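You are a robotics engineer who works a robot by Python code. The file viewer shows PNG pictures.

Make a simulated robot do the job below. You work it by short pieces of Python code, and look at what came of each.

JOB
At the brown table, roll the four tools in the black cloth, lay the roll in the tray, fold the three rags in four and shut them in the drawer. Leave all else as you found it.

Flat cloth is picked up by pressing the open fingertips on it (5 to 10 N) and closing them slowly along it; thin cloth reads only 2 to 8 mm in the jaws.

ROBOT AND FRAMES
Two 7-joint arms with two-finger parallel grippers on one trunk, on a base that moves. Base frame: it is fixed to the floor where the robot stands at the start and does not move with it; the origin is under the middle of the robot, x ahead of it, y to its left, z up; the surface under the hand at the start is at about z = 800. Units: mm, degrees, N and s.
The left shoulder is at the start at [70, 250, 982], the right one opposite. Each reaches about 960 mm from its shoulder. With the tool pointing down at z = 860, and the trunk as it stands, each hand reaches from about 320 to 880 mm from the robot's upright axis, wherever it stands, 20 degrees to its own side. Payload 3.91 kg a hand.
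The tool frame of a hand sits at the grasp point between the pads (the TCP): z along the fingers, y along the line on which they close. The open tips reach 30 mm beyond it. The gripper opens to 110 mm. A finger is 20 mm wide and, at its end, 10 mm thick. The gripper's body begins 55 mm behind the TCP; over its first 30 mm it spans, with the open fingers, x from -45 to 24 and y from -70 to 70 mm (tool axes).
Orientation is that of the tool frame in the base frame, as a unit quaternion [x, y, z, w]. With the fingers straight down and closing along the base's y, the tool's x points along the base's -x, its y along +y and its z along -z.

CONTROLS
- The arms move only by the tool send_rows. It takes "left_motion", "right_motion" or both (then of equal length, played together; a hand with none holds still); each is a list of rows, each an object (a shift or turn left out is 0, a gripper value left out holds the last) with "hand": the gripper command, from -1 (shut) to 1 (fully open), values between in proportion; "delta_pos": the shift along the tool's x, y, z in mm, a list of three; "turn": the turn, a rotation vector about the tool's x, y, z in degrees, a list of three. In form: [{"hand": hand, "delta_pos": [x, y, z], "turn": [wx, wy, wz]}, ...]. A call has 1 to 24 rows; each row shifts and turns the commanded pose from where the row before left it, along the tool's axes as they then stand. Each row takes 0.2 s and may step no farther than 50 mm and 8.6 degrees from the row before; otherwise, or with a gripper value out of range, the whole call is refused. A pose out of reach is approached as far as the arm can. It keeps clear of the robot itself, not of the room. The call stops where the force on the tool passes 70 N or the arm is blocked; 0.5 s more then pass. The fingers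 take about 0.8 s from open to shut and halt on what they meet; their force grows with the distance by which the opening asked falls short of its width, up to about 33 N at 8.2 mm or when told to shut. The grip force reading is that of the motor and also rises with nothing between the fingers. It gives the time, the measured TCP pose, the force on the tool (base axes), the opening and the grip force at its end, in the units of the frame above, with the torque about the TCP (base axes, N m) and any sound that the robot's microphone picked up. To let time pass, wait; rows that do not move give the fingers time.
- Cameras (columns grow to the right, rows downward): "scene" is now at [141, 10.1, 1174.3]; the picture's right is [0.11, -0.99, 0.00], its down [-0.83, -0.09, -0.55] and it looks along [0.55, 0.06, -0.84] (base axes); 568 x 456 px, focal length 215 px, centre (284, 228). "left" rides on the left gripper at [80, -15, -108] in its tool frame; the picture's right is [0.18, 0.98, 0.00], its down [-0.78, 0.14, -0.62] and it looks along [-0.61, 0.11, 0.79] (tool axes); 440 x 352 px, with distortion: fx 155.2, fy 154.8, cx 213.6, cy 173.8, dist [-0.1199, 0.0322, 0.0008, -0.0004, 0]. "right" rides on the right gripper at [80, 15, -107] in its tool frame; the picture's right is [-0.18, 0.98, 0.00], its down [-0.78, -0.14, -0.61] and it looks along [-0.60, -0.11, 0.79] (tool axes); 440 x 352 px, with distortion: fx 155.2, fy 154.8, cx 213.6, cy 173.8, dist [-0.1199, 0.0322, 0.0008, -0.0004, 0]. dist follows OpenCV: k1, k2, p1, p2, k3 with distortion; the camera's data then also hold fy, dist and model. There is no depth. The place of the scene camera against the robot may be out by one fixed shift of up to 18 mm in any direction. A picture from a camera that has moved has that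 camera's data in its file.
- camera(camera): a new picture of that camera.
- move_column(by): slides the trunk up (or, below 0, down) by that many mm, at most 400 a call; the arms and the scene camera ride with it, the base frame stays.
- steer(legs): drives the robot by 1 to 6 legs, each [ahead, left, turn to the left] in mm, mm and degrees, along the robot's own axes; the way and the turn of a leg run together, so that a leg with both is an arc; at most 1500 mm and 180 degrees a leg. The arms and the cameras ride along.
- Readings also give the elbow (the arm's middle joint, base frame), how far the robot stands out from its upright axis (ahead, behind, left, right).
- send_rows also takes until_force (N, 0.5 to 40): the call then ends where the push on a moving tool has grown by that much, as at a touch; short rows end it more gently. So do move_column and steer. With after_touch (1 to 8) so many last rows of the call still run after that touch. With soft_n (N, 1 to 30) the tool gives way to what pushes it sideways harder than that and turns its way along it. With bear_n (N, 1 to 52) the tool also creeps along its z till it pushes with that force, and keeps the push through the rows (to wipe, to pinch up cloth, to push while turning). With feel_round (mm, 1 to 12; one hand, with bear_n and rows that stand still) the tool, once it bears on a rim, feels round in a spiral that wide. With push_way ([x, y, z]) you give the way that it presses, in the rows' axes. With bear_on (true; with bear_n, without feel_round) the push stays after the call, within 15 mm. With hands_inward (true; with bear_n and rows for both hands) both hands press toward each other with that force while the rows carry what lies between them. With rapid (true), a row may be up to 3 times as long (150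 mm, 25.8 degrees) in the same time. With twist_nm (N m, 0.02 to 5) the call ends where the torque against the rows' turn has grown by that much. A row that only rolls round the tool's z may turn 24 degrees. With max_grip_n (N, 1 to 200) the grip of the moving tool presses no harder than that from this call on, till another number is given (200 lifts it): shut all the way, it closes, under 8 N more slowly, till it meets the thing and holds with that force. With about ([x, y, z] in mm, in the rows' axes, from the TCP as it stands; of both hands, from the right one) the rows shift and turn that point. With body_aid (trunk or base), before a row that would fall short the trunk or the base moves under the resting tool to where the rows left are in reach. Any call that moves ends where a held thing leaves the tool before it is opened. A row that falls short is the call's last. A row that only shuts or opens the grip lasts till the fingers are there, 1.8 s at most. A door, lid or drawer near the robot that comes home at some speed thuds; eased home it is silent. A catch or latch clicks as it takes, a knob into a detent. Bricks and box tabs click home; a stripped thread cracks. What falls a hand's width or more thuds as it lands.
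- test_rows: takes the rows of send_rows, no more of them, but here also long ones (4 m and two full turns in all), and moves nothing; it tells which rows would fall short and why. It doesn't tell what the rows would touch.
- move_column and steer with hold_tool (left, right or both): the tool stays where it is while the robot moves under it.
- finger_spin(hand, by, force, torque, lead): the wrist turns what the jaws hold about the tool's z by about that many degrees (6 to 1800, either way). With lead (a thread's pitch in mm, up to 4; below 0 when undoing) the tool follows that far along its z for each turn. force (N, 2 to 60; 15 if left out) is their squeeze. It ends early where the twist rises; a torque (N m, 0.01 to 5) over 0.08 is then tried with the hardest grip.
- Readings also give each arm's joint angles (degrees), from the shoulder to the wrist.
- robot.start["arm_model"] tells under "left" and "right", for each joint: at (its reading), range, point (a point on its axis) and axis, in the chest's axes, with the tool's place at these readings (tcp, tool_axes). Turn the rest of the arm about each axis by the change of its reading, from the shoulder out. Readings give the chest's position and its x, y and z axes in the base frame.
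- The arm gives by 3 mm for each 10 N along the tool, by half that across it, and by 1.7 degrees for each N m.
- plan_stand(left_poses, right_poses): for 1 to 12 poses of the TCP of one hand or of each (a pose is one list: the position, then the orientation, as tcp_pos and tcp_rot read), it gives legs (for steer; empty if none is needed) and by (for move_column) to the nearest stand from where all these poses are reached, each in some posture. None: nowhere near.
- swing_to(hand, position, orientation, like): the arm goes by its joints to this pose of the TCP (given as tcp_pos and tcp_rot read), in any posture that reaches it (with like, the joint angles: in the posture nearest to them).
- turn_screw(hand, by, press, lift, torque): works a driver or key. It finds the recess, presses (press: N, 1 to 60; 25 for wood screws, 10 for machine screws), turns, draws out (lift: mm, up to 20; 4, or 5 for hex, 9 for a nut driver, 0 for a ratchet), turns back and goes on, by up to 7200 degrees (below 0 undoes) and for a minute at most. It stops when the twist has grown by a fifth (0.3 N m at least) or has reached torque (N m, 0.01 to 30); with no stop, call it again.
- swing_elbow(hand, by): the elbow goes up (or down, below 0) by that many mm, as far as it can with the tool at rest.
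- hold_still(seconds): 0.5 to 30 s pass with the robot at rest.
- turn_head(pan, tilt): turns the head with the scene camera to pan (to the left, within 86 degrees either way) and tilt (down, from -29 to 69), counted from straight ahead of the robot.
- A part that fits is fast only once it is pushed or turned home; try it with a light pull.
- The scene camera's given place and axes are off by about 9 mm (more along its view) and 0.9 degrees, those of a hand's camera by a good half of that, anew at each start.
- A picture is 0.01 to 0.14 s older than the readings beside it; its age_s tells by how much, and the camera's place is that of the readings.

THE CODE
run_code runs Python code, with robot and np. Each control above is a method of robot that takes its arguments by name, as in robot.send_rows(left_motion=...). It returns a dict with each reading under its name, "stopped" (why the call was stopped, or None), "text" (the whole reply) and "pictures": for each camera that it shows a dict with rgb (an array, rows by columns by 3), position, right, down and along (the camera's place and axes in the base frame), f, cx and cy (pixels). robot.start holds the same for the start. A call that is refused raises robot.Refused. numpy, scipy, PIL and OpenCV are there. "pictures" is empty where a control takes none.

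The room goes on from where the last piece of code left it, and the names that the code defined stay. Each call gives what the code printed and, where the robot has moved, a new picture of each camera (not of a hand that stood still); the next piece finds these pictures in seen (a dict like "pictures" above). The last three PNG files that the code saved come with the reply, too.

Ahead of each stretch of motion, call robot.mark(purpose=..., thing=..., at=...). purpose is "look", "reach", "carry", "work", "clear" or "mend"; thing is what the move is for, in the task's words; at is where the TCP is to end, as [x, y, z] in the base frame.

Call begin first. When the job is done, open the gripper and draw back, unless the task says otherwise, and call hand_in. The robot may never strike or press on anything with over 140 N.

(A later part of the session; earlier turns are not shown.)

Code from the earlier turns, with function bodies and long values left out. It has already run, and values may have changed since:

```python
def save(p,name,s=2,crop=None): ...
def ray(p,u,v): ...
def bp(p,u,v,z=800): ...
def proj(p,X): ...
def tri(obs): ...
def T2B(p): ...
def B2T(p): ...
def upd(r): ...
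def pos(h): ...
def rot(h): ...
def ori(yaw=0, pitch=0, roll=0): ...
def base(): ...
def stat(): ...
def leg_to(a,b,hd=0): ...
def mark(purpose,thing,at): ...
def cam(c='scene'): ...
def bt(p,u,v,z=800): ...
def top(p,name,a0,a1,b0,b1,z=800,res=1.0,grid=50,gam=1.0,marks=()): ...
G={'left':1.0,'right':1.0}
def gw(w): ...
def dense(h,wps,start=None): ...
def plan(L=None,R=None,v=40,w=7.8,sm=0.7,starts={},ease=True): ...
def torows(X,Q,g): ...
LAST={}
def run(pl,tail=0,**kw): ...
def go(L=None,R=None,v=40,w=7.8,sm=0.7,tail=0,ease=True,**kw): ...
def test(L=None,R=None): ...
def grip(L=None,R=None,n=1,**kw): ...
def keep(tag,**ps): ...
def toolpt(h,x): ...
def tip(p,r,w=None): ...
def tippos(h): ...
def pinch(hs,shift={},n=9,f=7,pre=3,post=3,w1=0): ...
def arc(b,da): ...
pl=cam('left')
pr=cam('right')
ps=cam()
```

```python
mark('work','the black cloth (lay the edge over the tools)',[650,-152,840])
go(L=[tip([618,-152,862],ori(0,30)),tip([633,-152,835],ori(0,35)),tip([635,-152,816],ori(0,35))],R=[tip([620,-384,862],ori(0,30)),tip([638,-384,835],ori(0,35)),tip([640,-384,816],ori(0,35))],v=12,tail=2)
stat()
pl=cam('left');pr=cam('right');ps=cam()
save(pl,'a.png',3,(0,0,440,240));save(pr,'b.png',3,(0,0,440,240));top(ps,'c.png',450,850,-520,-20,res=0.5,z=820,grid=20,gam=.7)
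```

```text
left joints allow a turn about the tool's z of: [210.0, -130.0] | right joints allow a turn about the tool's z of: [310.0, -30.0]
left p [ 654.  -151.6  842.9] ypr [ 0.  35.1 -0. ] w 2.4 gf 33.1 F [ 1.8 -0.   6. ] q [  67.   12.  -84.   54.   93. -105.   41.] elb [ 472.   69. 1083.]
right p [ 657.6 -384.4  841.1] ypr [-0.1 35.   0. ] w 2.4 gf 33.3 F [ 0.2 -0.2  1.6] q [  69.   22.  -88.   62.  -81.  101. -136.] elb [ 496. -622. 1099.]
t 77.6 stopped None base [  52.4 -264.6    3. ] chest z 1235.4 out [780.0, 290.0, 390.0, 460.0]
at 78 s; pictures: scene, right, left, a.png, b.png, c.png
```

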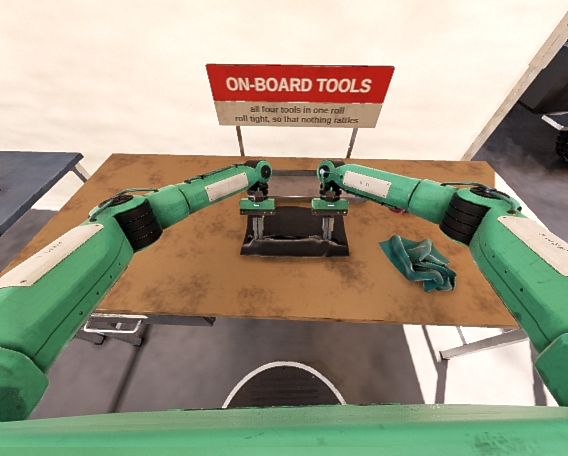

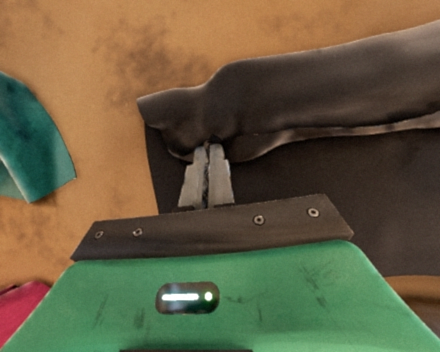

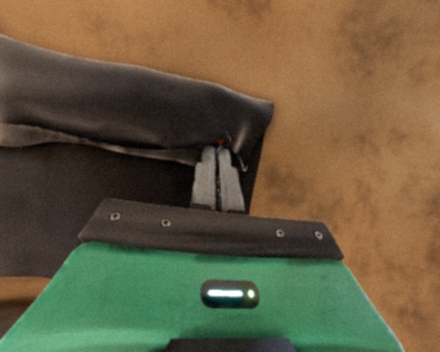

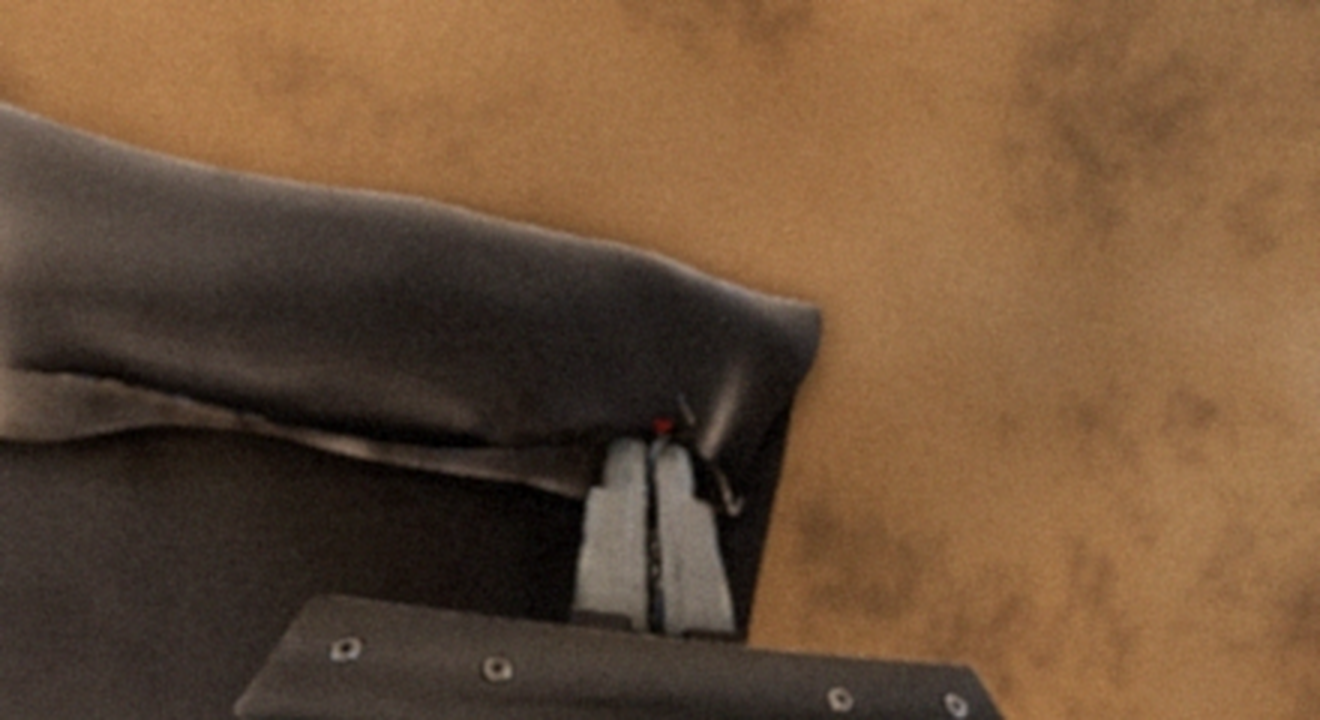

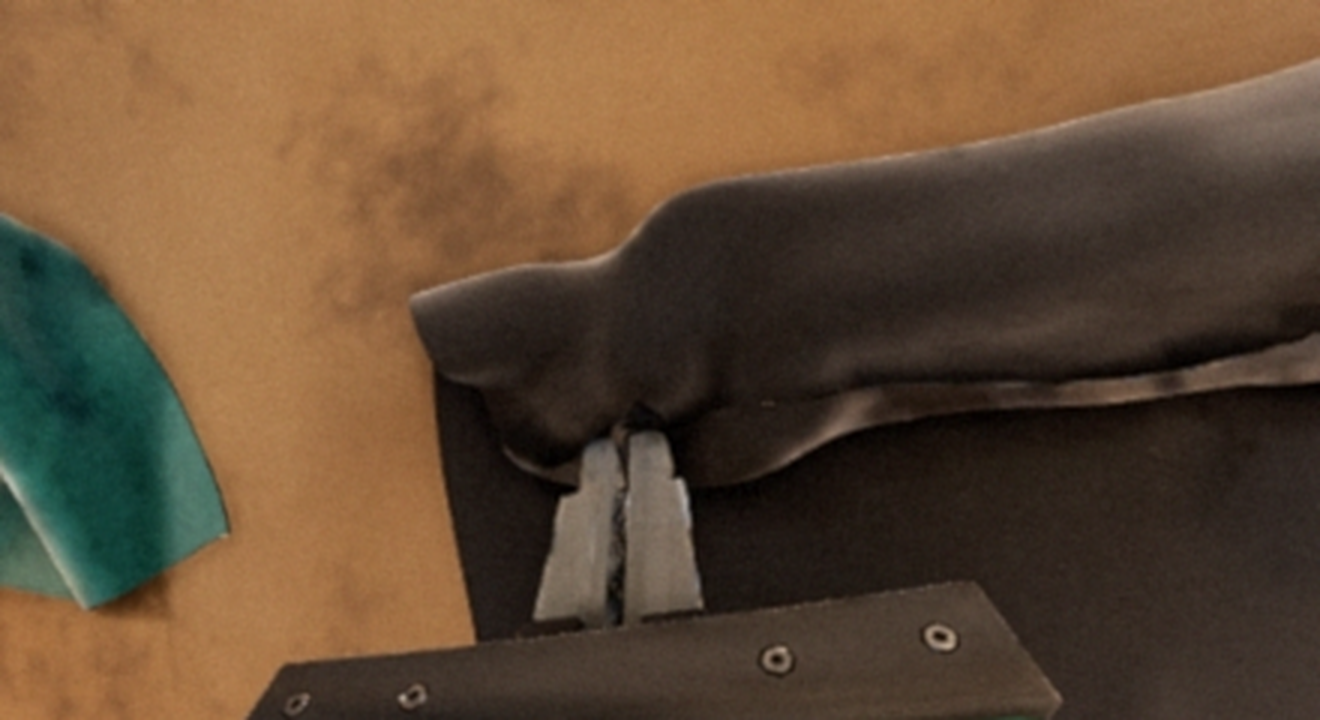

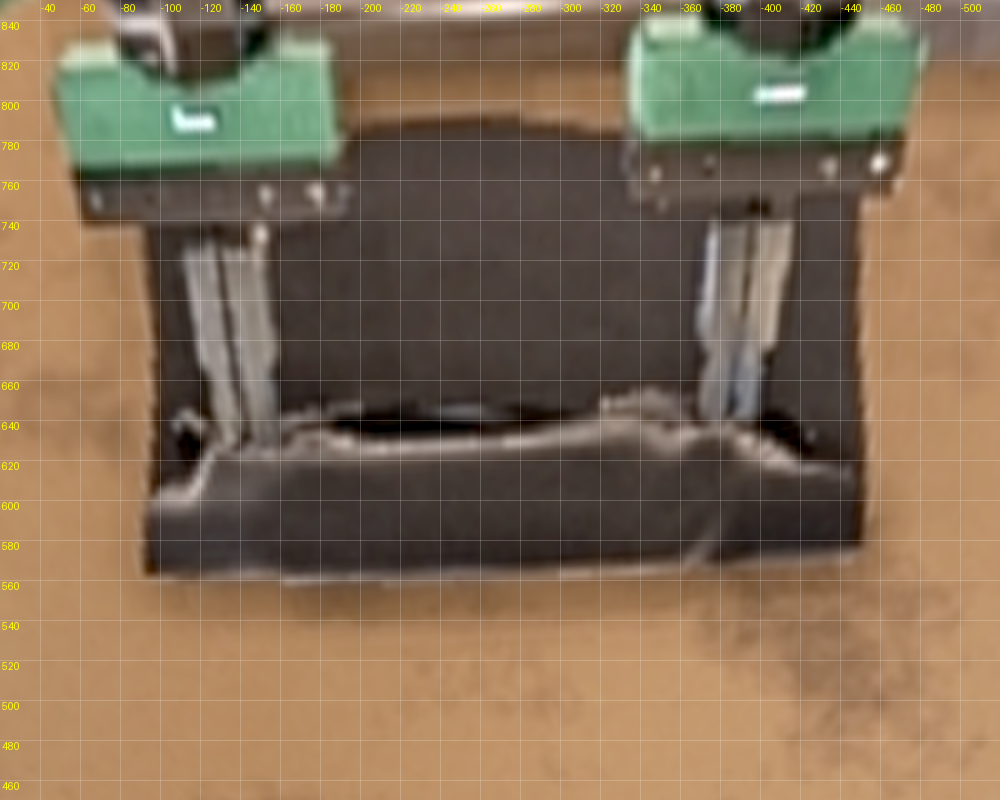

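```python
def about(c,yaw,p,e,w=None):
    r=ori(yaw,p); return (np.array(c,float)+r.apply([0,0,e-30]),r,w)
for bl,br,yr in((-165,-335,-90),(-160,-345,-90),(-170,-330,-270)):
    print(bl,br,yr)
    Lw=[([660,-150,900],ori(0,20)),about([580,bl,900],-45,0,8),about([596,bl,880],-90,-25,8),about([596,bl,822],-90,-25,8),about([615,bl,835],-90,10,8),about([635,bl,835],-90,50,8)]
    Rw=[([660,-384,900],ori(0,20)),about([580,br-40,900],yr/2,0,8),about([596,br,880],yr,-25,8),about([596,br,822],yr,-25,8),about([615,br,835],yr,10,8),about([635,br,835],yr,50,8)]
    test(L=Lw,R=Rw)
```

```text
-165 -335 -90
every row is in reach
-160 -345 -90
every row is in reach
-170 -330 -270
every row is in reach
at 78 s; pictures: scene
```

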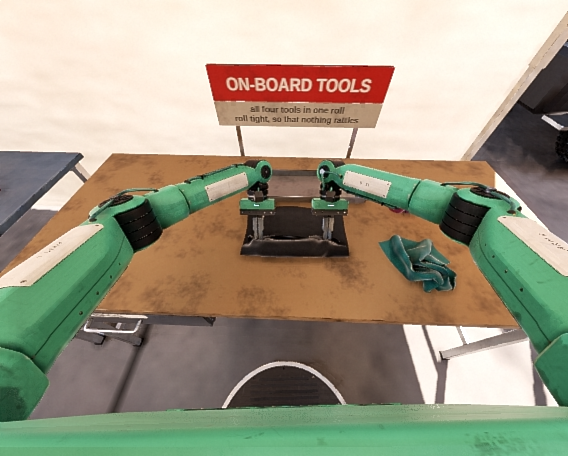

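```python
mark('clear','the black cloth',[680,-145,880])
go(L=[(pos('left')+[2,9,1],None,22)],R=[(pos('right')+[2,-9,1],None,22)],v=3,ease=False)
mark('reach','the roll',[590,-158,895])
go(L=[(pos('left')+[26,0,34],None,24),about([625,-140,905],-45,8,8,70),about([590,-158,885],-90,-20,8,96)],R=[(pos('right')+[26,0,34],None,24),about([625,-370,905],-45,8,8,70),about([592,-335,885],-90,-20,8,96)],v=[18,30,30])
stat()
pl=cam('left');pr=cam('right');ps=cam()
top(pl,'a.png',500,720,-400,-40,res=0.4,z=820,grid=20,gam=.7);top(pr,'b.png',500,720,-520,-160,res=0.4,z=820,grid=20,gam=.7);top(ps,'c.png',450,850,-520,-20,res=0.5,z=820,grid=20,gam=.7)
```

```text
left joints allow a turn about the tool's z of: [210.0, -130.0] | right joints allow a turn about the tool's z of: [310.0, -30.0]
left joints allow a turn about the tool's z of: [190.0, -240.0] | right joints allow a turn about the tool's z of: [210.0, -200.0]
left p [ 581.3 -157.9  906.2] ypr [-90.1 -20.2   0.1] w 94.5 gf 0.0 F [-0.2  0.   0.3] q [ 73.  32. -95. 114.  51. -81.  -6.] elb [ 435.  202. 1134.]
right p [ 583.9 -334.3  905.9] ypr [-89.8 -20.1   0.2] w 96.6 gf 0.0 F [-0.6 -0.2  0.1] q [  70.   34.  -91.  116. -131.   85.   -3.] elb [ 467. -701. 1118.]
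t 83.4 stopped None base [  52.3 -264.6    3. ] chest z 1235.3 out [600.0, 290.0, 510.0, 530.0]
at 83 s; pictures: scene, right, left, a.png, b.png, c.png
```

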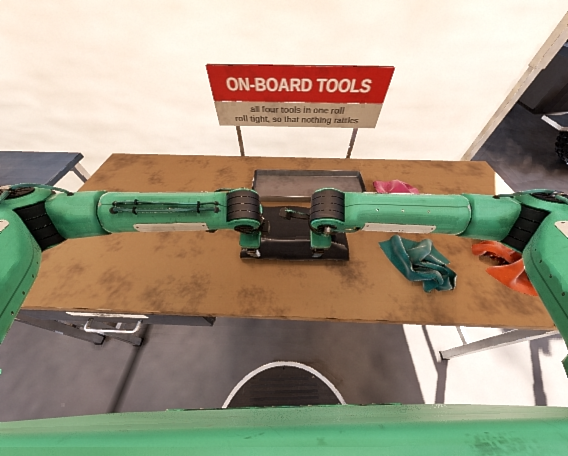

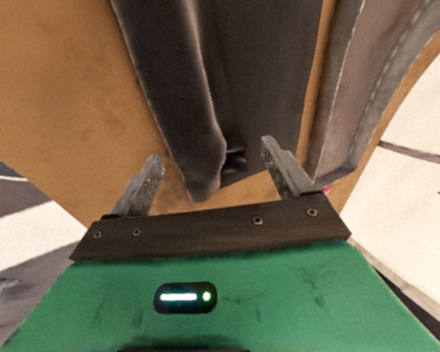

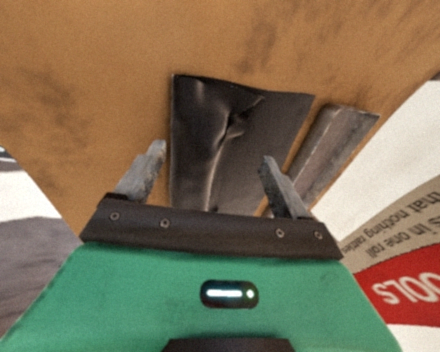

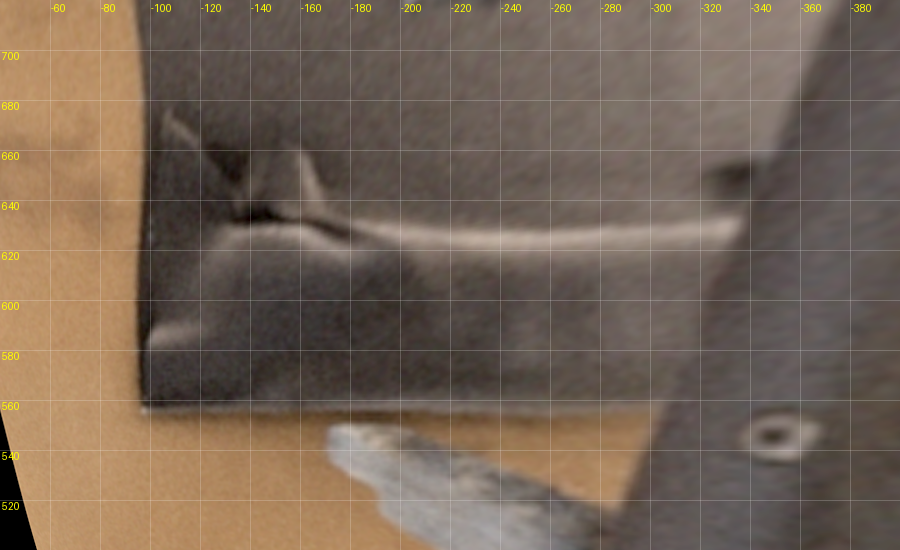

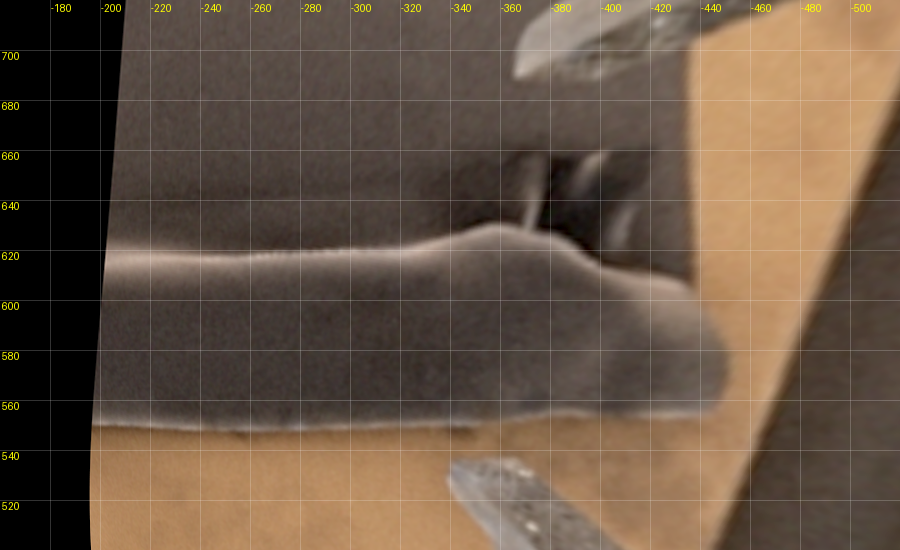

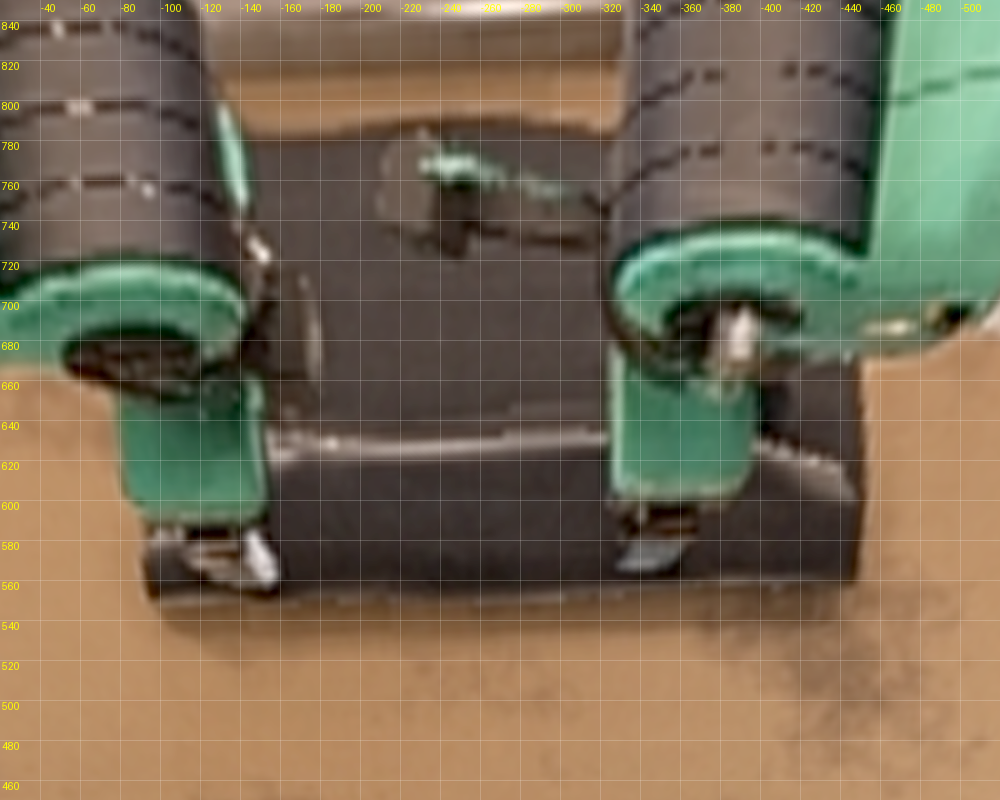

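```python
import builtins
_run=run
def run(pl,tail=0,**kw):
    rows={h:torows(*x) for h,x in pl.items()}
    for h in rows: rows[h]+= [{'hand':rows[h][-1]['hand']}]*tail
    n=len(next(iter(rows.values())))
    k=int(np.ceil(n/24));m=int(np.ceil(n/k))
    for i in range(0,n,m):
        r=upd(robot.send_rows(**{h+'_motion':x[i:i+m] for h,x in rows.items()},**kw))
        for h,x in rows.items(): G[h]=x[i:i+m][-1]['hand']
        LAST['r']=r
        extra=[l for l in r['text'].split('\n') if not any(l.startswith(s) for s in('time','left_','right_','trunk travel','robot x','stands out','chest','head pan','left joints allow','right joints allow'))]
        if extra: print(' | '.join(extra))
        if r['stopped']: break
    return r
mark('reach','the roll',[591,-158,836])
go(L=[tip([591,-158,845],ori(-90,-6),94),tip([591,-158,806],ori(-90,0),92)],R=[tip([592,-334,845],ori(-90,-6),94),tip([592,-334,806],ori(-90,0),92)],v=[18,10])
stat()
grip(L=40,R=40,n=7);go(L=[(None,None)],R=[(None,None)],tail=2)
stat()
pl=cam('left');pr=cam('right');ps=cam()
save(pl,'a.png',3,(0,0,440,240));save(pr,'b.png',3,(0,0,440,240));top(ps,'c.png',450,850,-520,-20,res=0.5,z=820,grid=20,gam=.7)
```

```text
left p [ 590.6 -158.2  835.5] ypr [-90.   -0.3   0.1] w 91.5 gf 0.1 F [-0.4 -0.3  1. ] q [ 70.  28. -95.  97.  69. -79. -20.] elb [ 442.  174. 1106.]
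right p [ 592.  -334.6  835.7] ypr [-89.9  -0.1  -0.1] w 93.7 gf 0.0 F [-0.6 -0.2  0.4] q [  66.   31.  -90.  100. -113.   82.  -16.] elb [ 468. -680. 1089.]
t 85.2 stopped None base [  52.3 -264.6    3. ] chest z 1234.4 out [600.0, 290.0, 480.0, 510.0]
left p [ 591.6 -157.8  837.1] ypr [-89.6  -0.5  -0.1] w 49.6 gf 32.9 F [1.6 0.5 4. ] q [ 70.  28. -94.  98.  69. -79. -20.] elb [ 442.  174. 1107.]
right p [ 592.  -335.2  836. ] ypr [-89.9   0.1  -0.2] w 42.3 gf 10.2 F [-2.7 -0.5 -0.1] q [  66.   31.  -90.  100. -113.   82.  -16.] elb [ 468. -680. 1090.]
t 89.4 stopped None base [  52.3 -264.6    3. ] chest z 1234.4 out [600.0, 290.0, 480.0, 510.0]
at 89 s; pictures: scene, right, left, a.png, b.png, c.png
```

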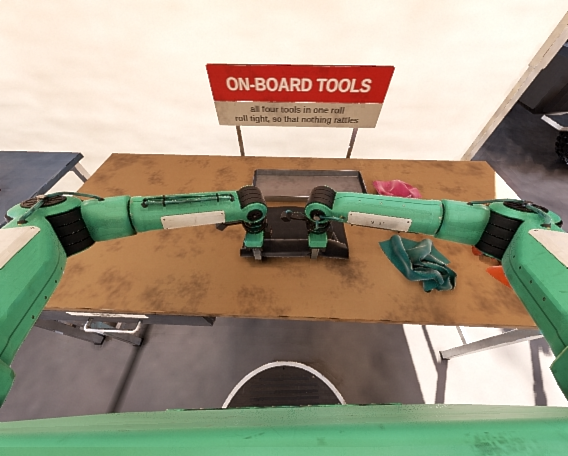

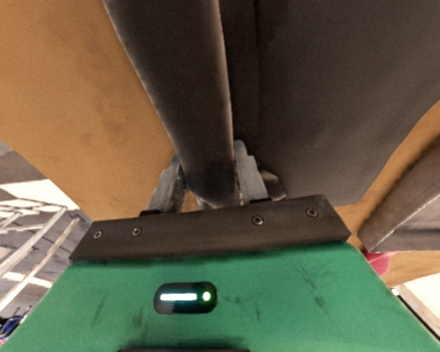

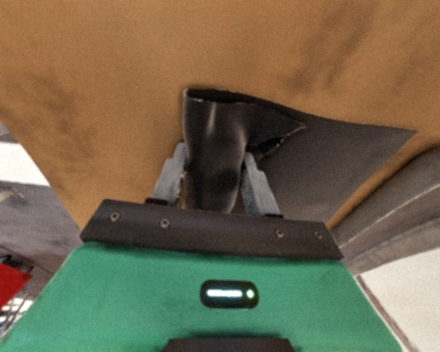

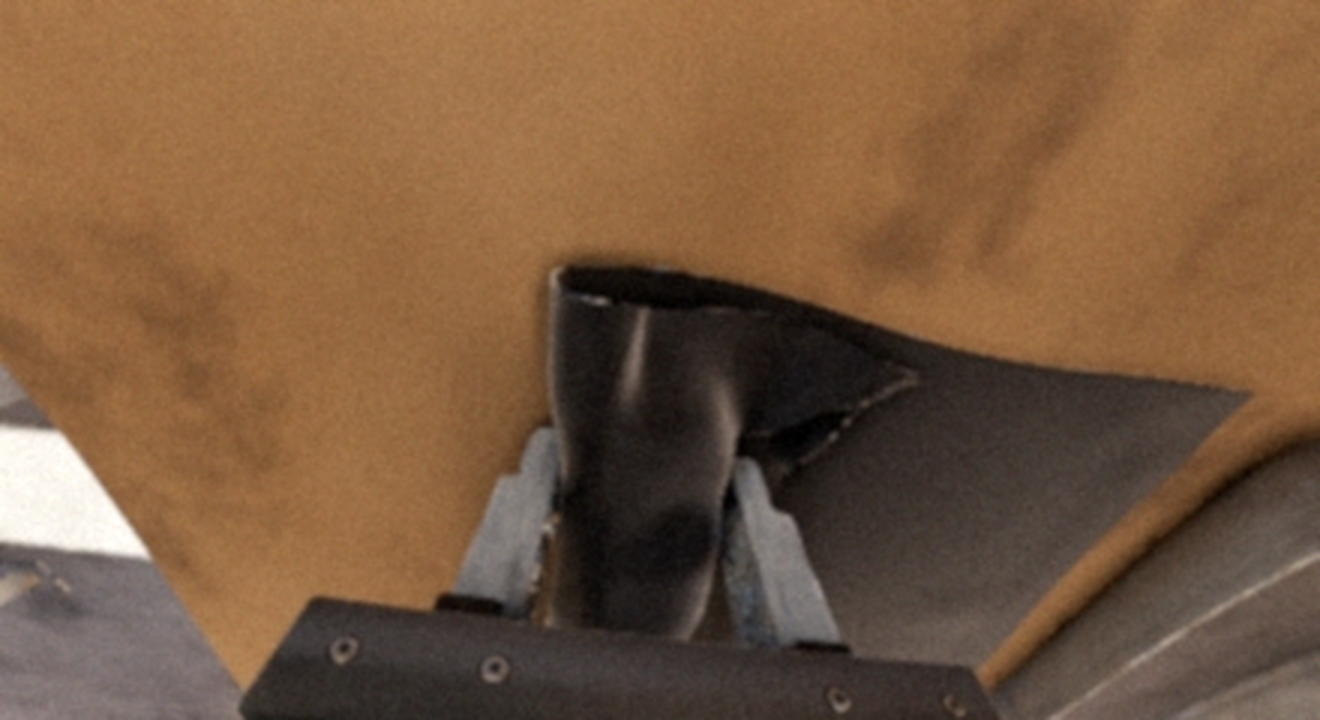

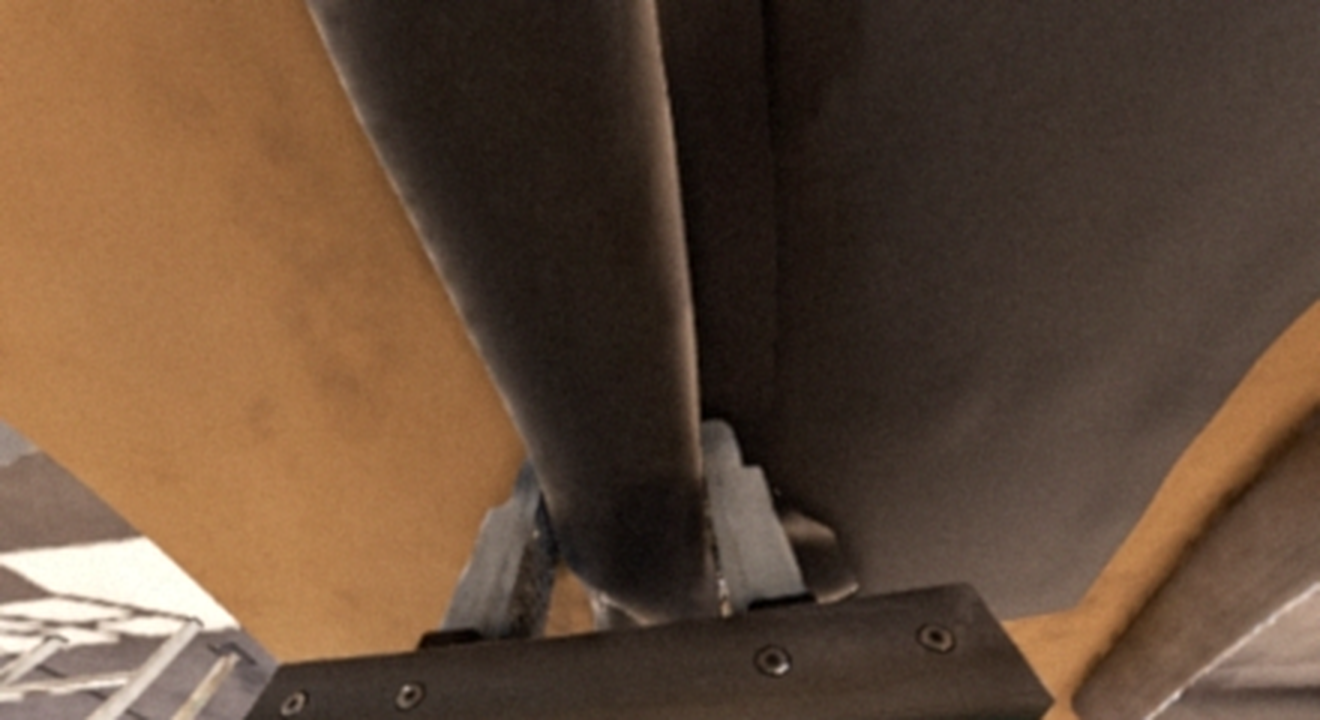

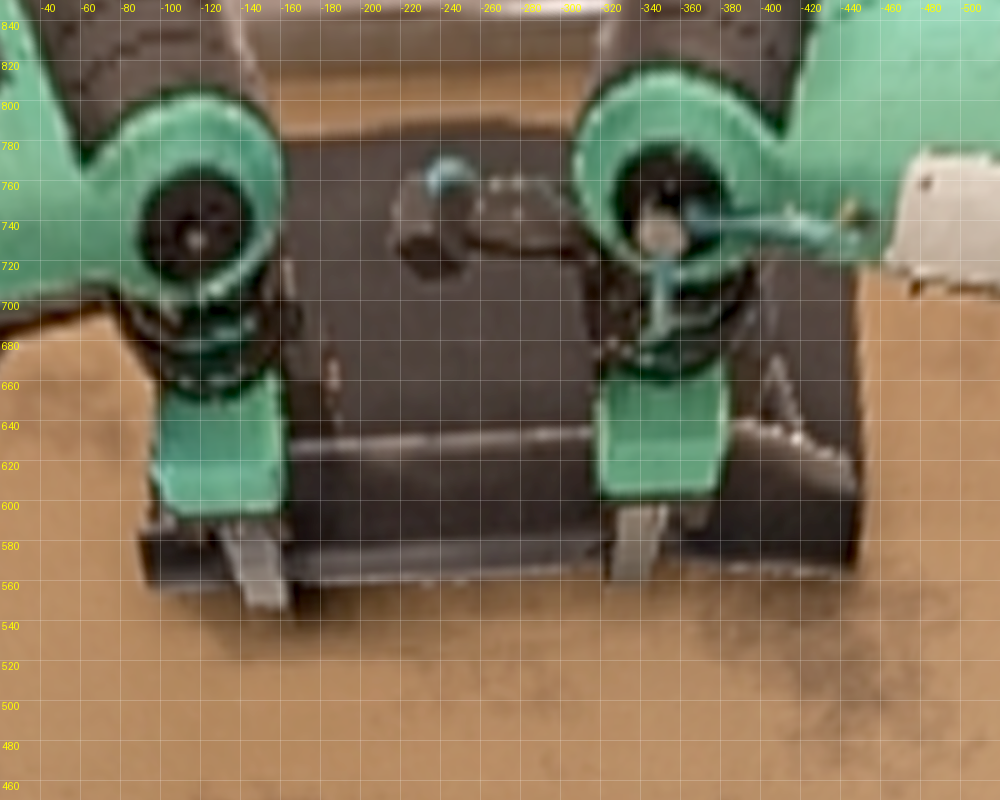

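```python
BL,BR=-158,-335
def look(gam=.7,z=825,a0=450,a1=850):
    global pl,pr,ps
    pl=cam('left');pr=cam('right');ps=cam()
    g=lambda p:(255*(p['rgb'][:240]/255.)**gam).astype(np.uint8)
    save(np.concatenate([g(pl),g(pr)],1),'a.png',2);top(ps,'c.png',a0,a1,-520,-20,res=0.5,z=z,grid=20,gam=gam)
mark('work','the roll',[605,BL,852])
grip(L=38,R=33,n=1)
def stroke(b,pts,e): return [about([a,b,z],-90,p,e) for a,z,p in pts]
pts=[(593,833,12),(596,841,30),(600,846,55)]
go(L=stroke(BL,pts,20),R=stroke(BR,pts,20),w=6)
stat();look()
```

```text
left p [ 608.2 -157.3  850.2] ypr [-89.8  55.4  -0.2] w 49.6 gf 32.4 F [ 1.5  3.  -0.2] q [  70.    8.  -98.   48.  117. -112.  -50.] elb [ 482.   48. 1098.]
right p [ 608.8 -335.2  850.5] ypr [-90.6  54.8   0.9] w 40.6 gf 27.2 F [-1.4 -3.5 -3.2] q [ 69.  15. -94.  55. -63. 109. -44.] elb [ 505. -574. 1092.]
t 92.7 stopped None base [  52.3 -264.6    3. ] chest z 1235.0 out [780.0, 290.0, 360.0, 410.0]
at 93 s; pictures: scene, right, left, a.png, c.png
```

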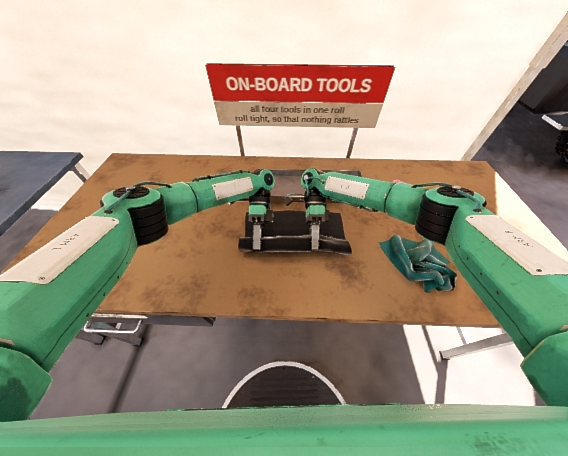

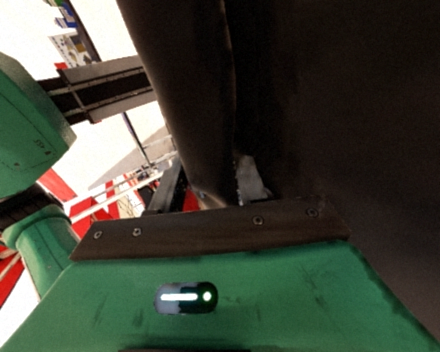

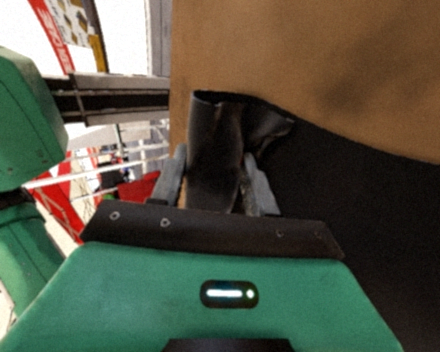

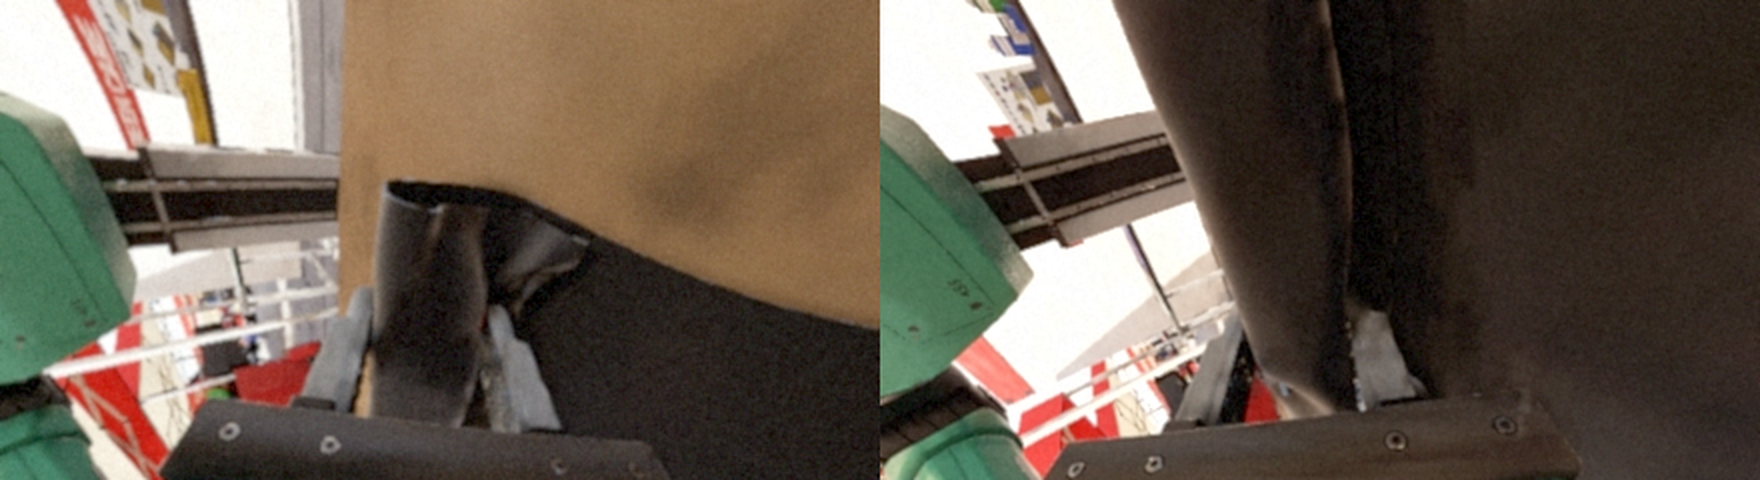

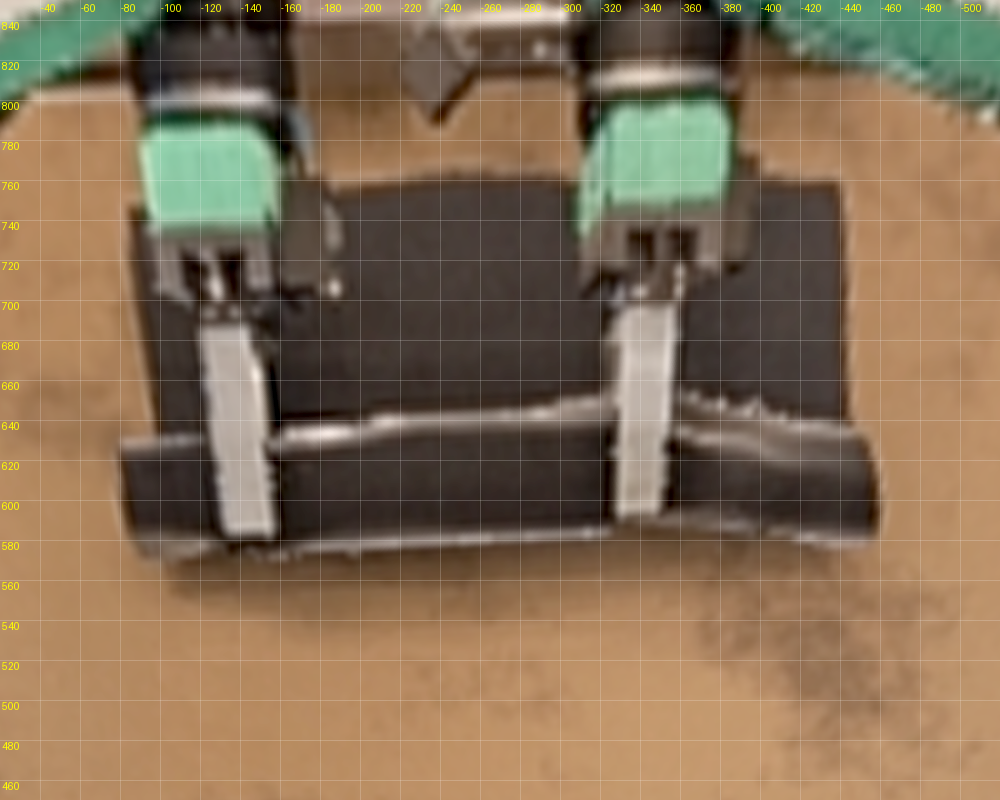

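```python
def regrip_path(c,b,p0,w0,p1=-40,e1=12,e0=20,wo=90):
    up=np.array([-np.cos(np.radians(p0)),0,np.sin(np.radians(p0))])
    C=np.array([c[0],b,c[1]],float)
    return [about(C+up*7,-90,p0,e0-2,w0+18),about(C+up*3,-90,p0-6,-14,wo-6),about(C,-90,5,-10,wo),about(C,-90,p1+5,-4,wo),about(C,-90,p1,e1,76)]
mark('work','the roll (new grip, left)',[588,BL,860])
go(L=regrip_path((601,846),BL,55,50),v=14,w=8.3)
stat();look()
```

```text
left p [ 589.1 -158.5  859.2] ypr [-90.5 -39.7  -0.3] w 75.8 gf 0.6 F [-1.7 -0.4  1.2] q [  75.   30. -112.  116.   23.  -75.   12.] elb [ 445.  188. 1139.]
right p [ 608.7 -334.   850.4] ypr [-91.6  54.6   1.3] w 41.0 gf 28.3 F [ 0.6  0.2 -5.6] q [ 69.  15. -94.  55. -63. 109. -43.] elb [ 504. -573. 1092.]
t 97.1 stopped None base [  52.3 -264.6    3. ] chest z 1235.6 out [770.0, 290.0, 510.0, 410.0]
at 97 s; pictures: scene, left, a.png, c.png
```

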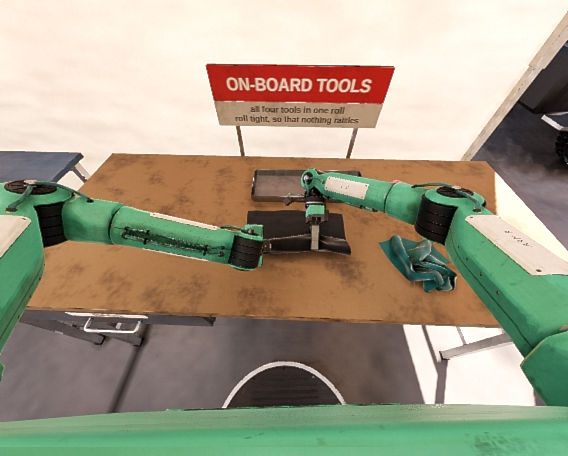

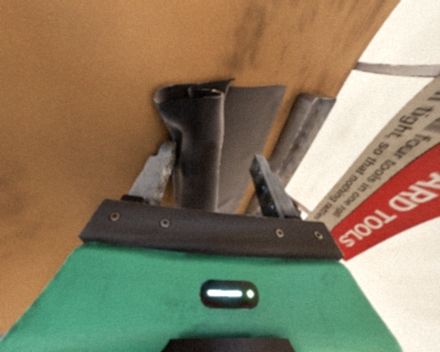

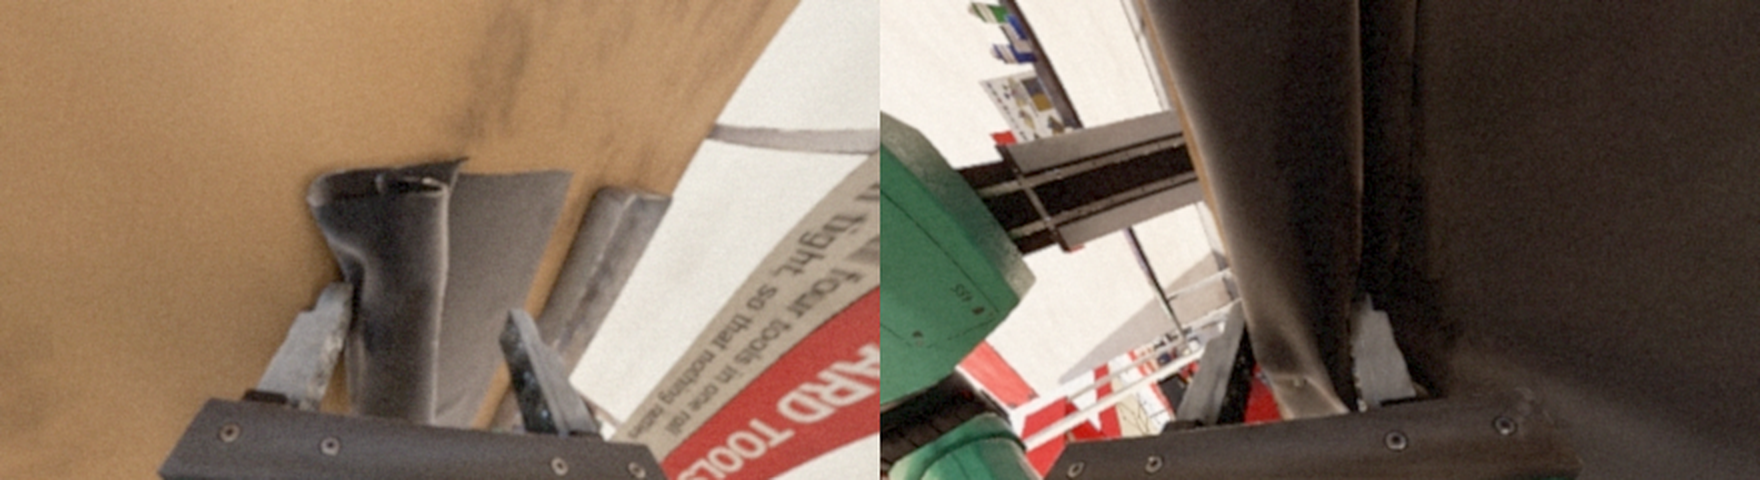

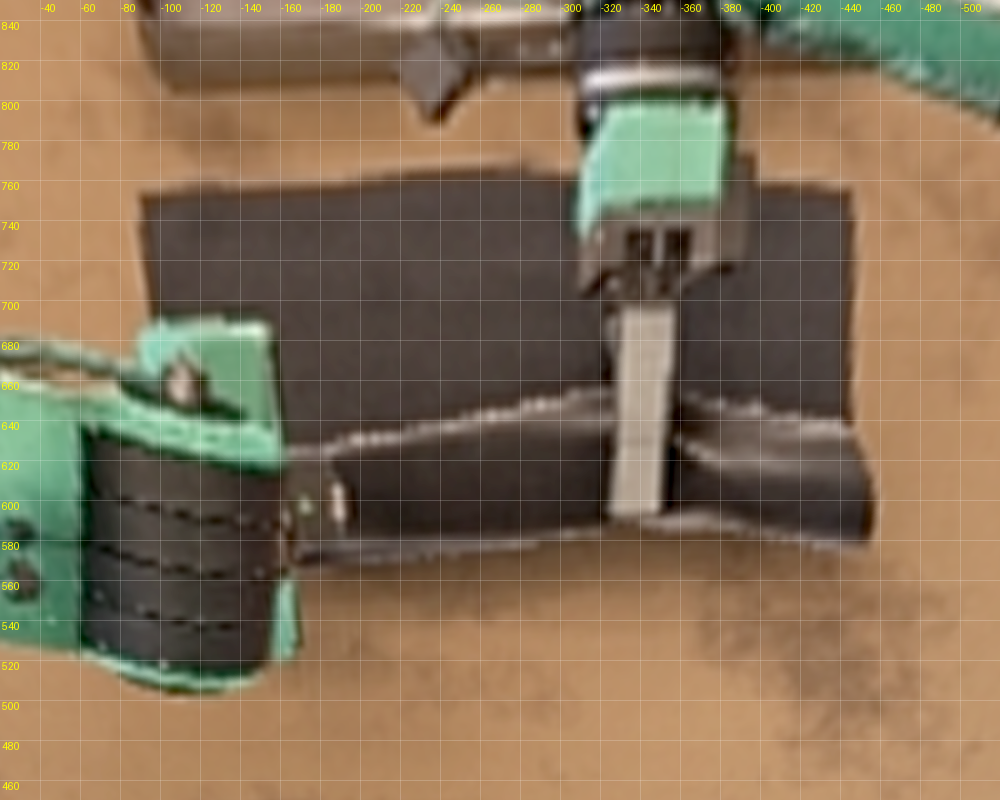

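```python
go(L=[(pos('left')+[5,0,-6],None,46),(None,None,30)],v=1.6,ease=False,tail=3)
stat();look()
```

```text
stopped in row 6 (right hand): the held thing left the tool; the commanded pose is now the measured one
left p [ 594.5 -159.3  854. ] ypr [-90.5 -40.3  -0.1] w 33.7 gf 11.4 F [-1.  -0.2  2.4] q [  75.   29. -112.  114.   22.  -74.   12.] elb [ 445.  185. 1136.]
right p [ 608.5 -334.3  851.9] ypr [-91.1  54.7   1.2] w 32.5 gf 0.1 F [-0.1 -0.2 -0.1] q [ 69.  15. -94.  55. -63. 109. -44.] elb [ 504. -573. 1092.]
t 98.7 stopped stopped in row 6 (right hand): the held thing left the tool; the commanded pose is now the measured one base [  52.3 -264.6    3. ] chest z 1235.6 out [770.0, 290.0, 500.0, 410.0]
at 100 s; pictures: scene, right, left, a.png, c.png
```

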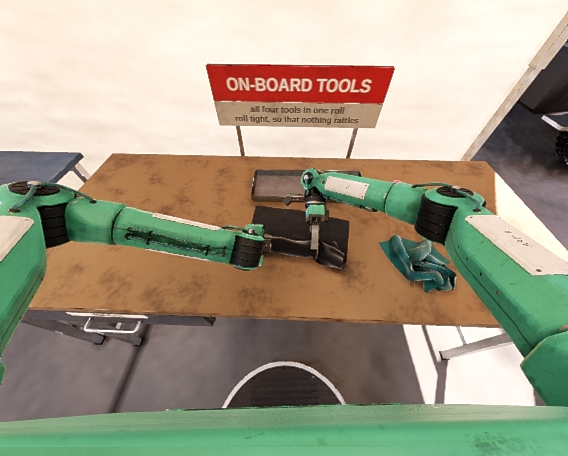

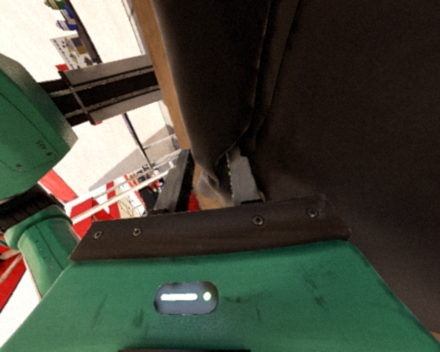

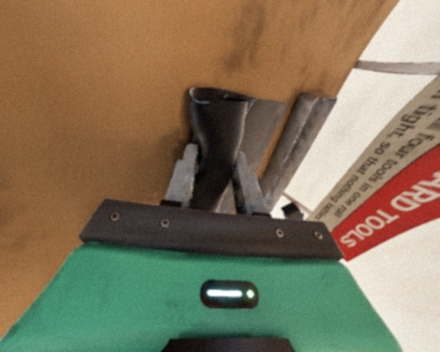

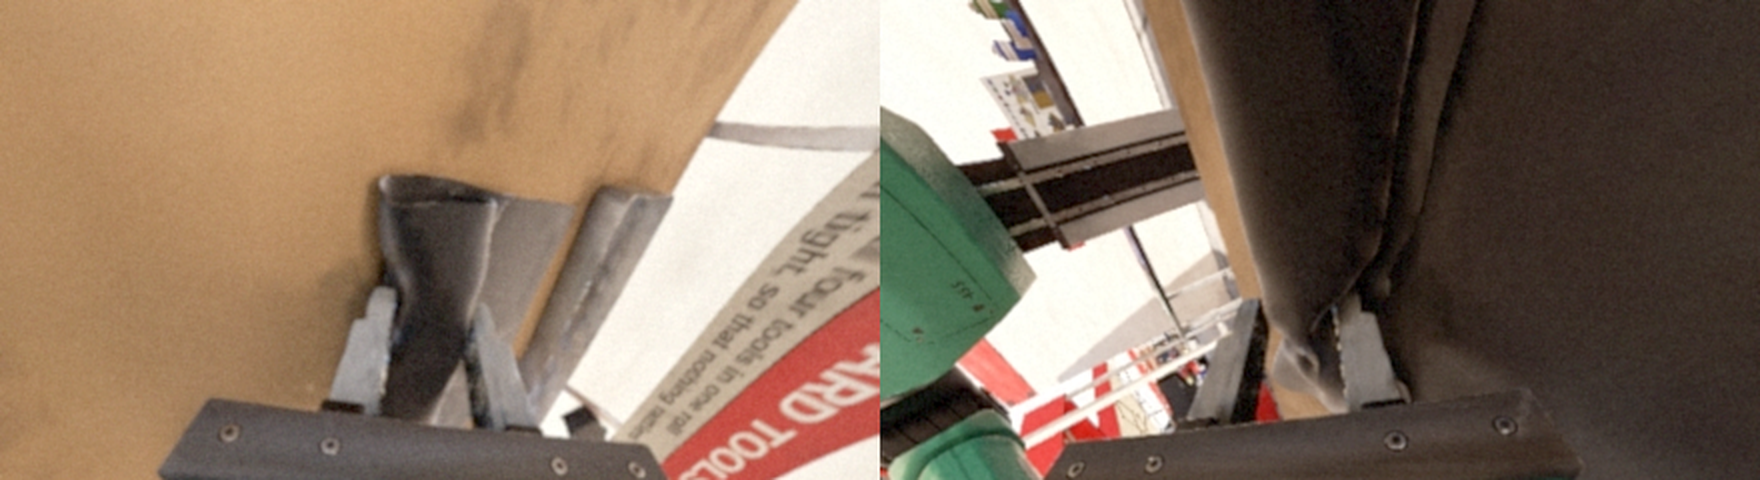

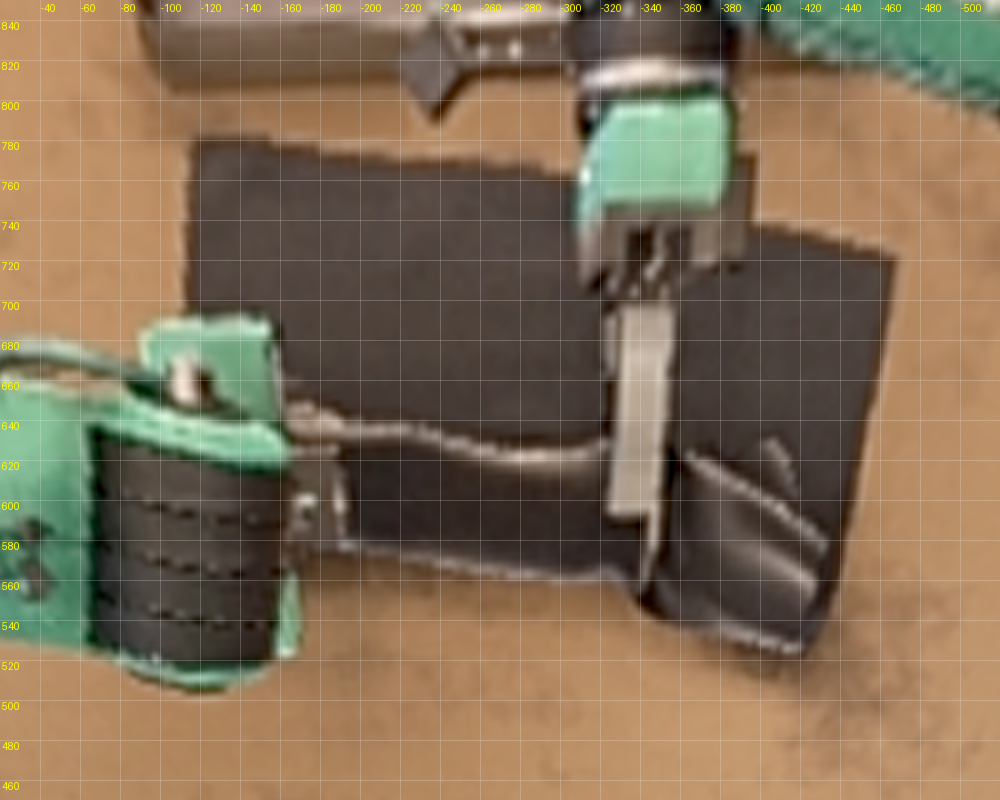

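```python
G['left']=gw(30);G['right']=gw(33)
mark('mend','the roll (right end)',[585,-345,895])
go(R=[(pos('right')+[22,0,20],ori(-90,52),50),tip([590,-345,862],ori(-95,20),90),tip([582,-348,865],ori(-97,0),96)],v=14,w=8.3)
stat();look(gam=.55,z=818)
top(pr,'b.png',480,740,-520,-160,res=0.35,z=818,grid=20,gam=.6)
```

```text
left p [ 594.6 -159.3  854.2] ypr [-90.7 -40.2  -0.2] w 33.0 gf 8.4 F [-0.4  0.4  1. ] q [  75.   29. -112.  114.   22.  -74.   12.] elb [ 445.  185. 1136.]
right p [ 582.5 -348.2  895. ] ypr [-96.9   0.    0.2] w 94.4 gf 0.0 F [-0.3 -0.   0.2] q [  83.   33. -104.  106. -101.   74.   -4.] elb [ 489. -694. 1190.]
t 102.5 stopped None base [  52.3 -264.6    3. ] chest z 1235.9 out [590.0, 290.0, 500.0, 530.0]
at 103 s; pictures: scene, right, a.png, c.png, b.png
```

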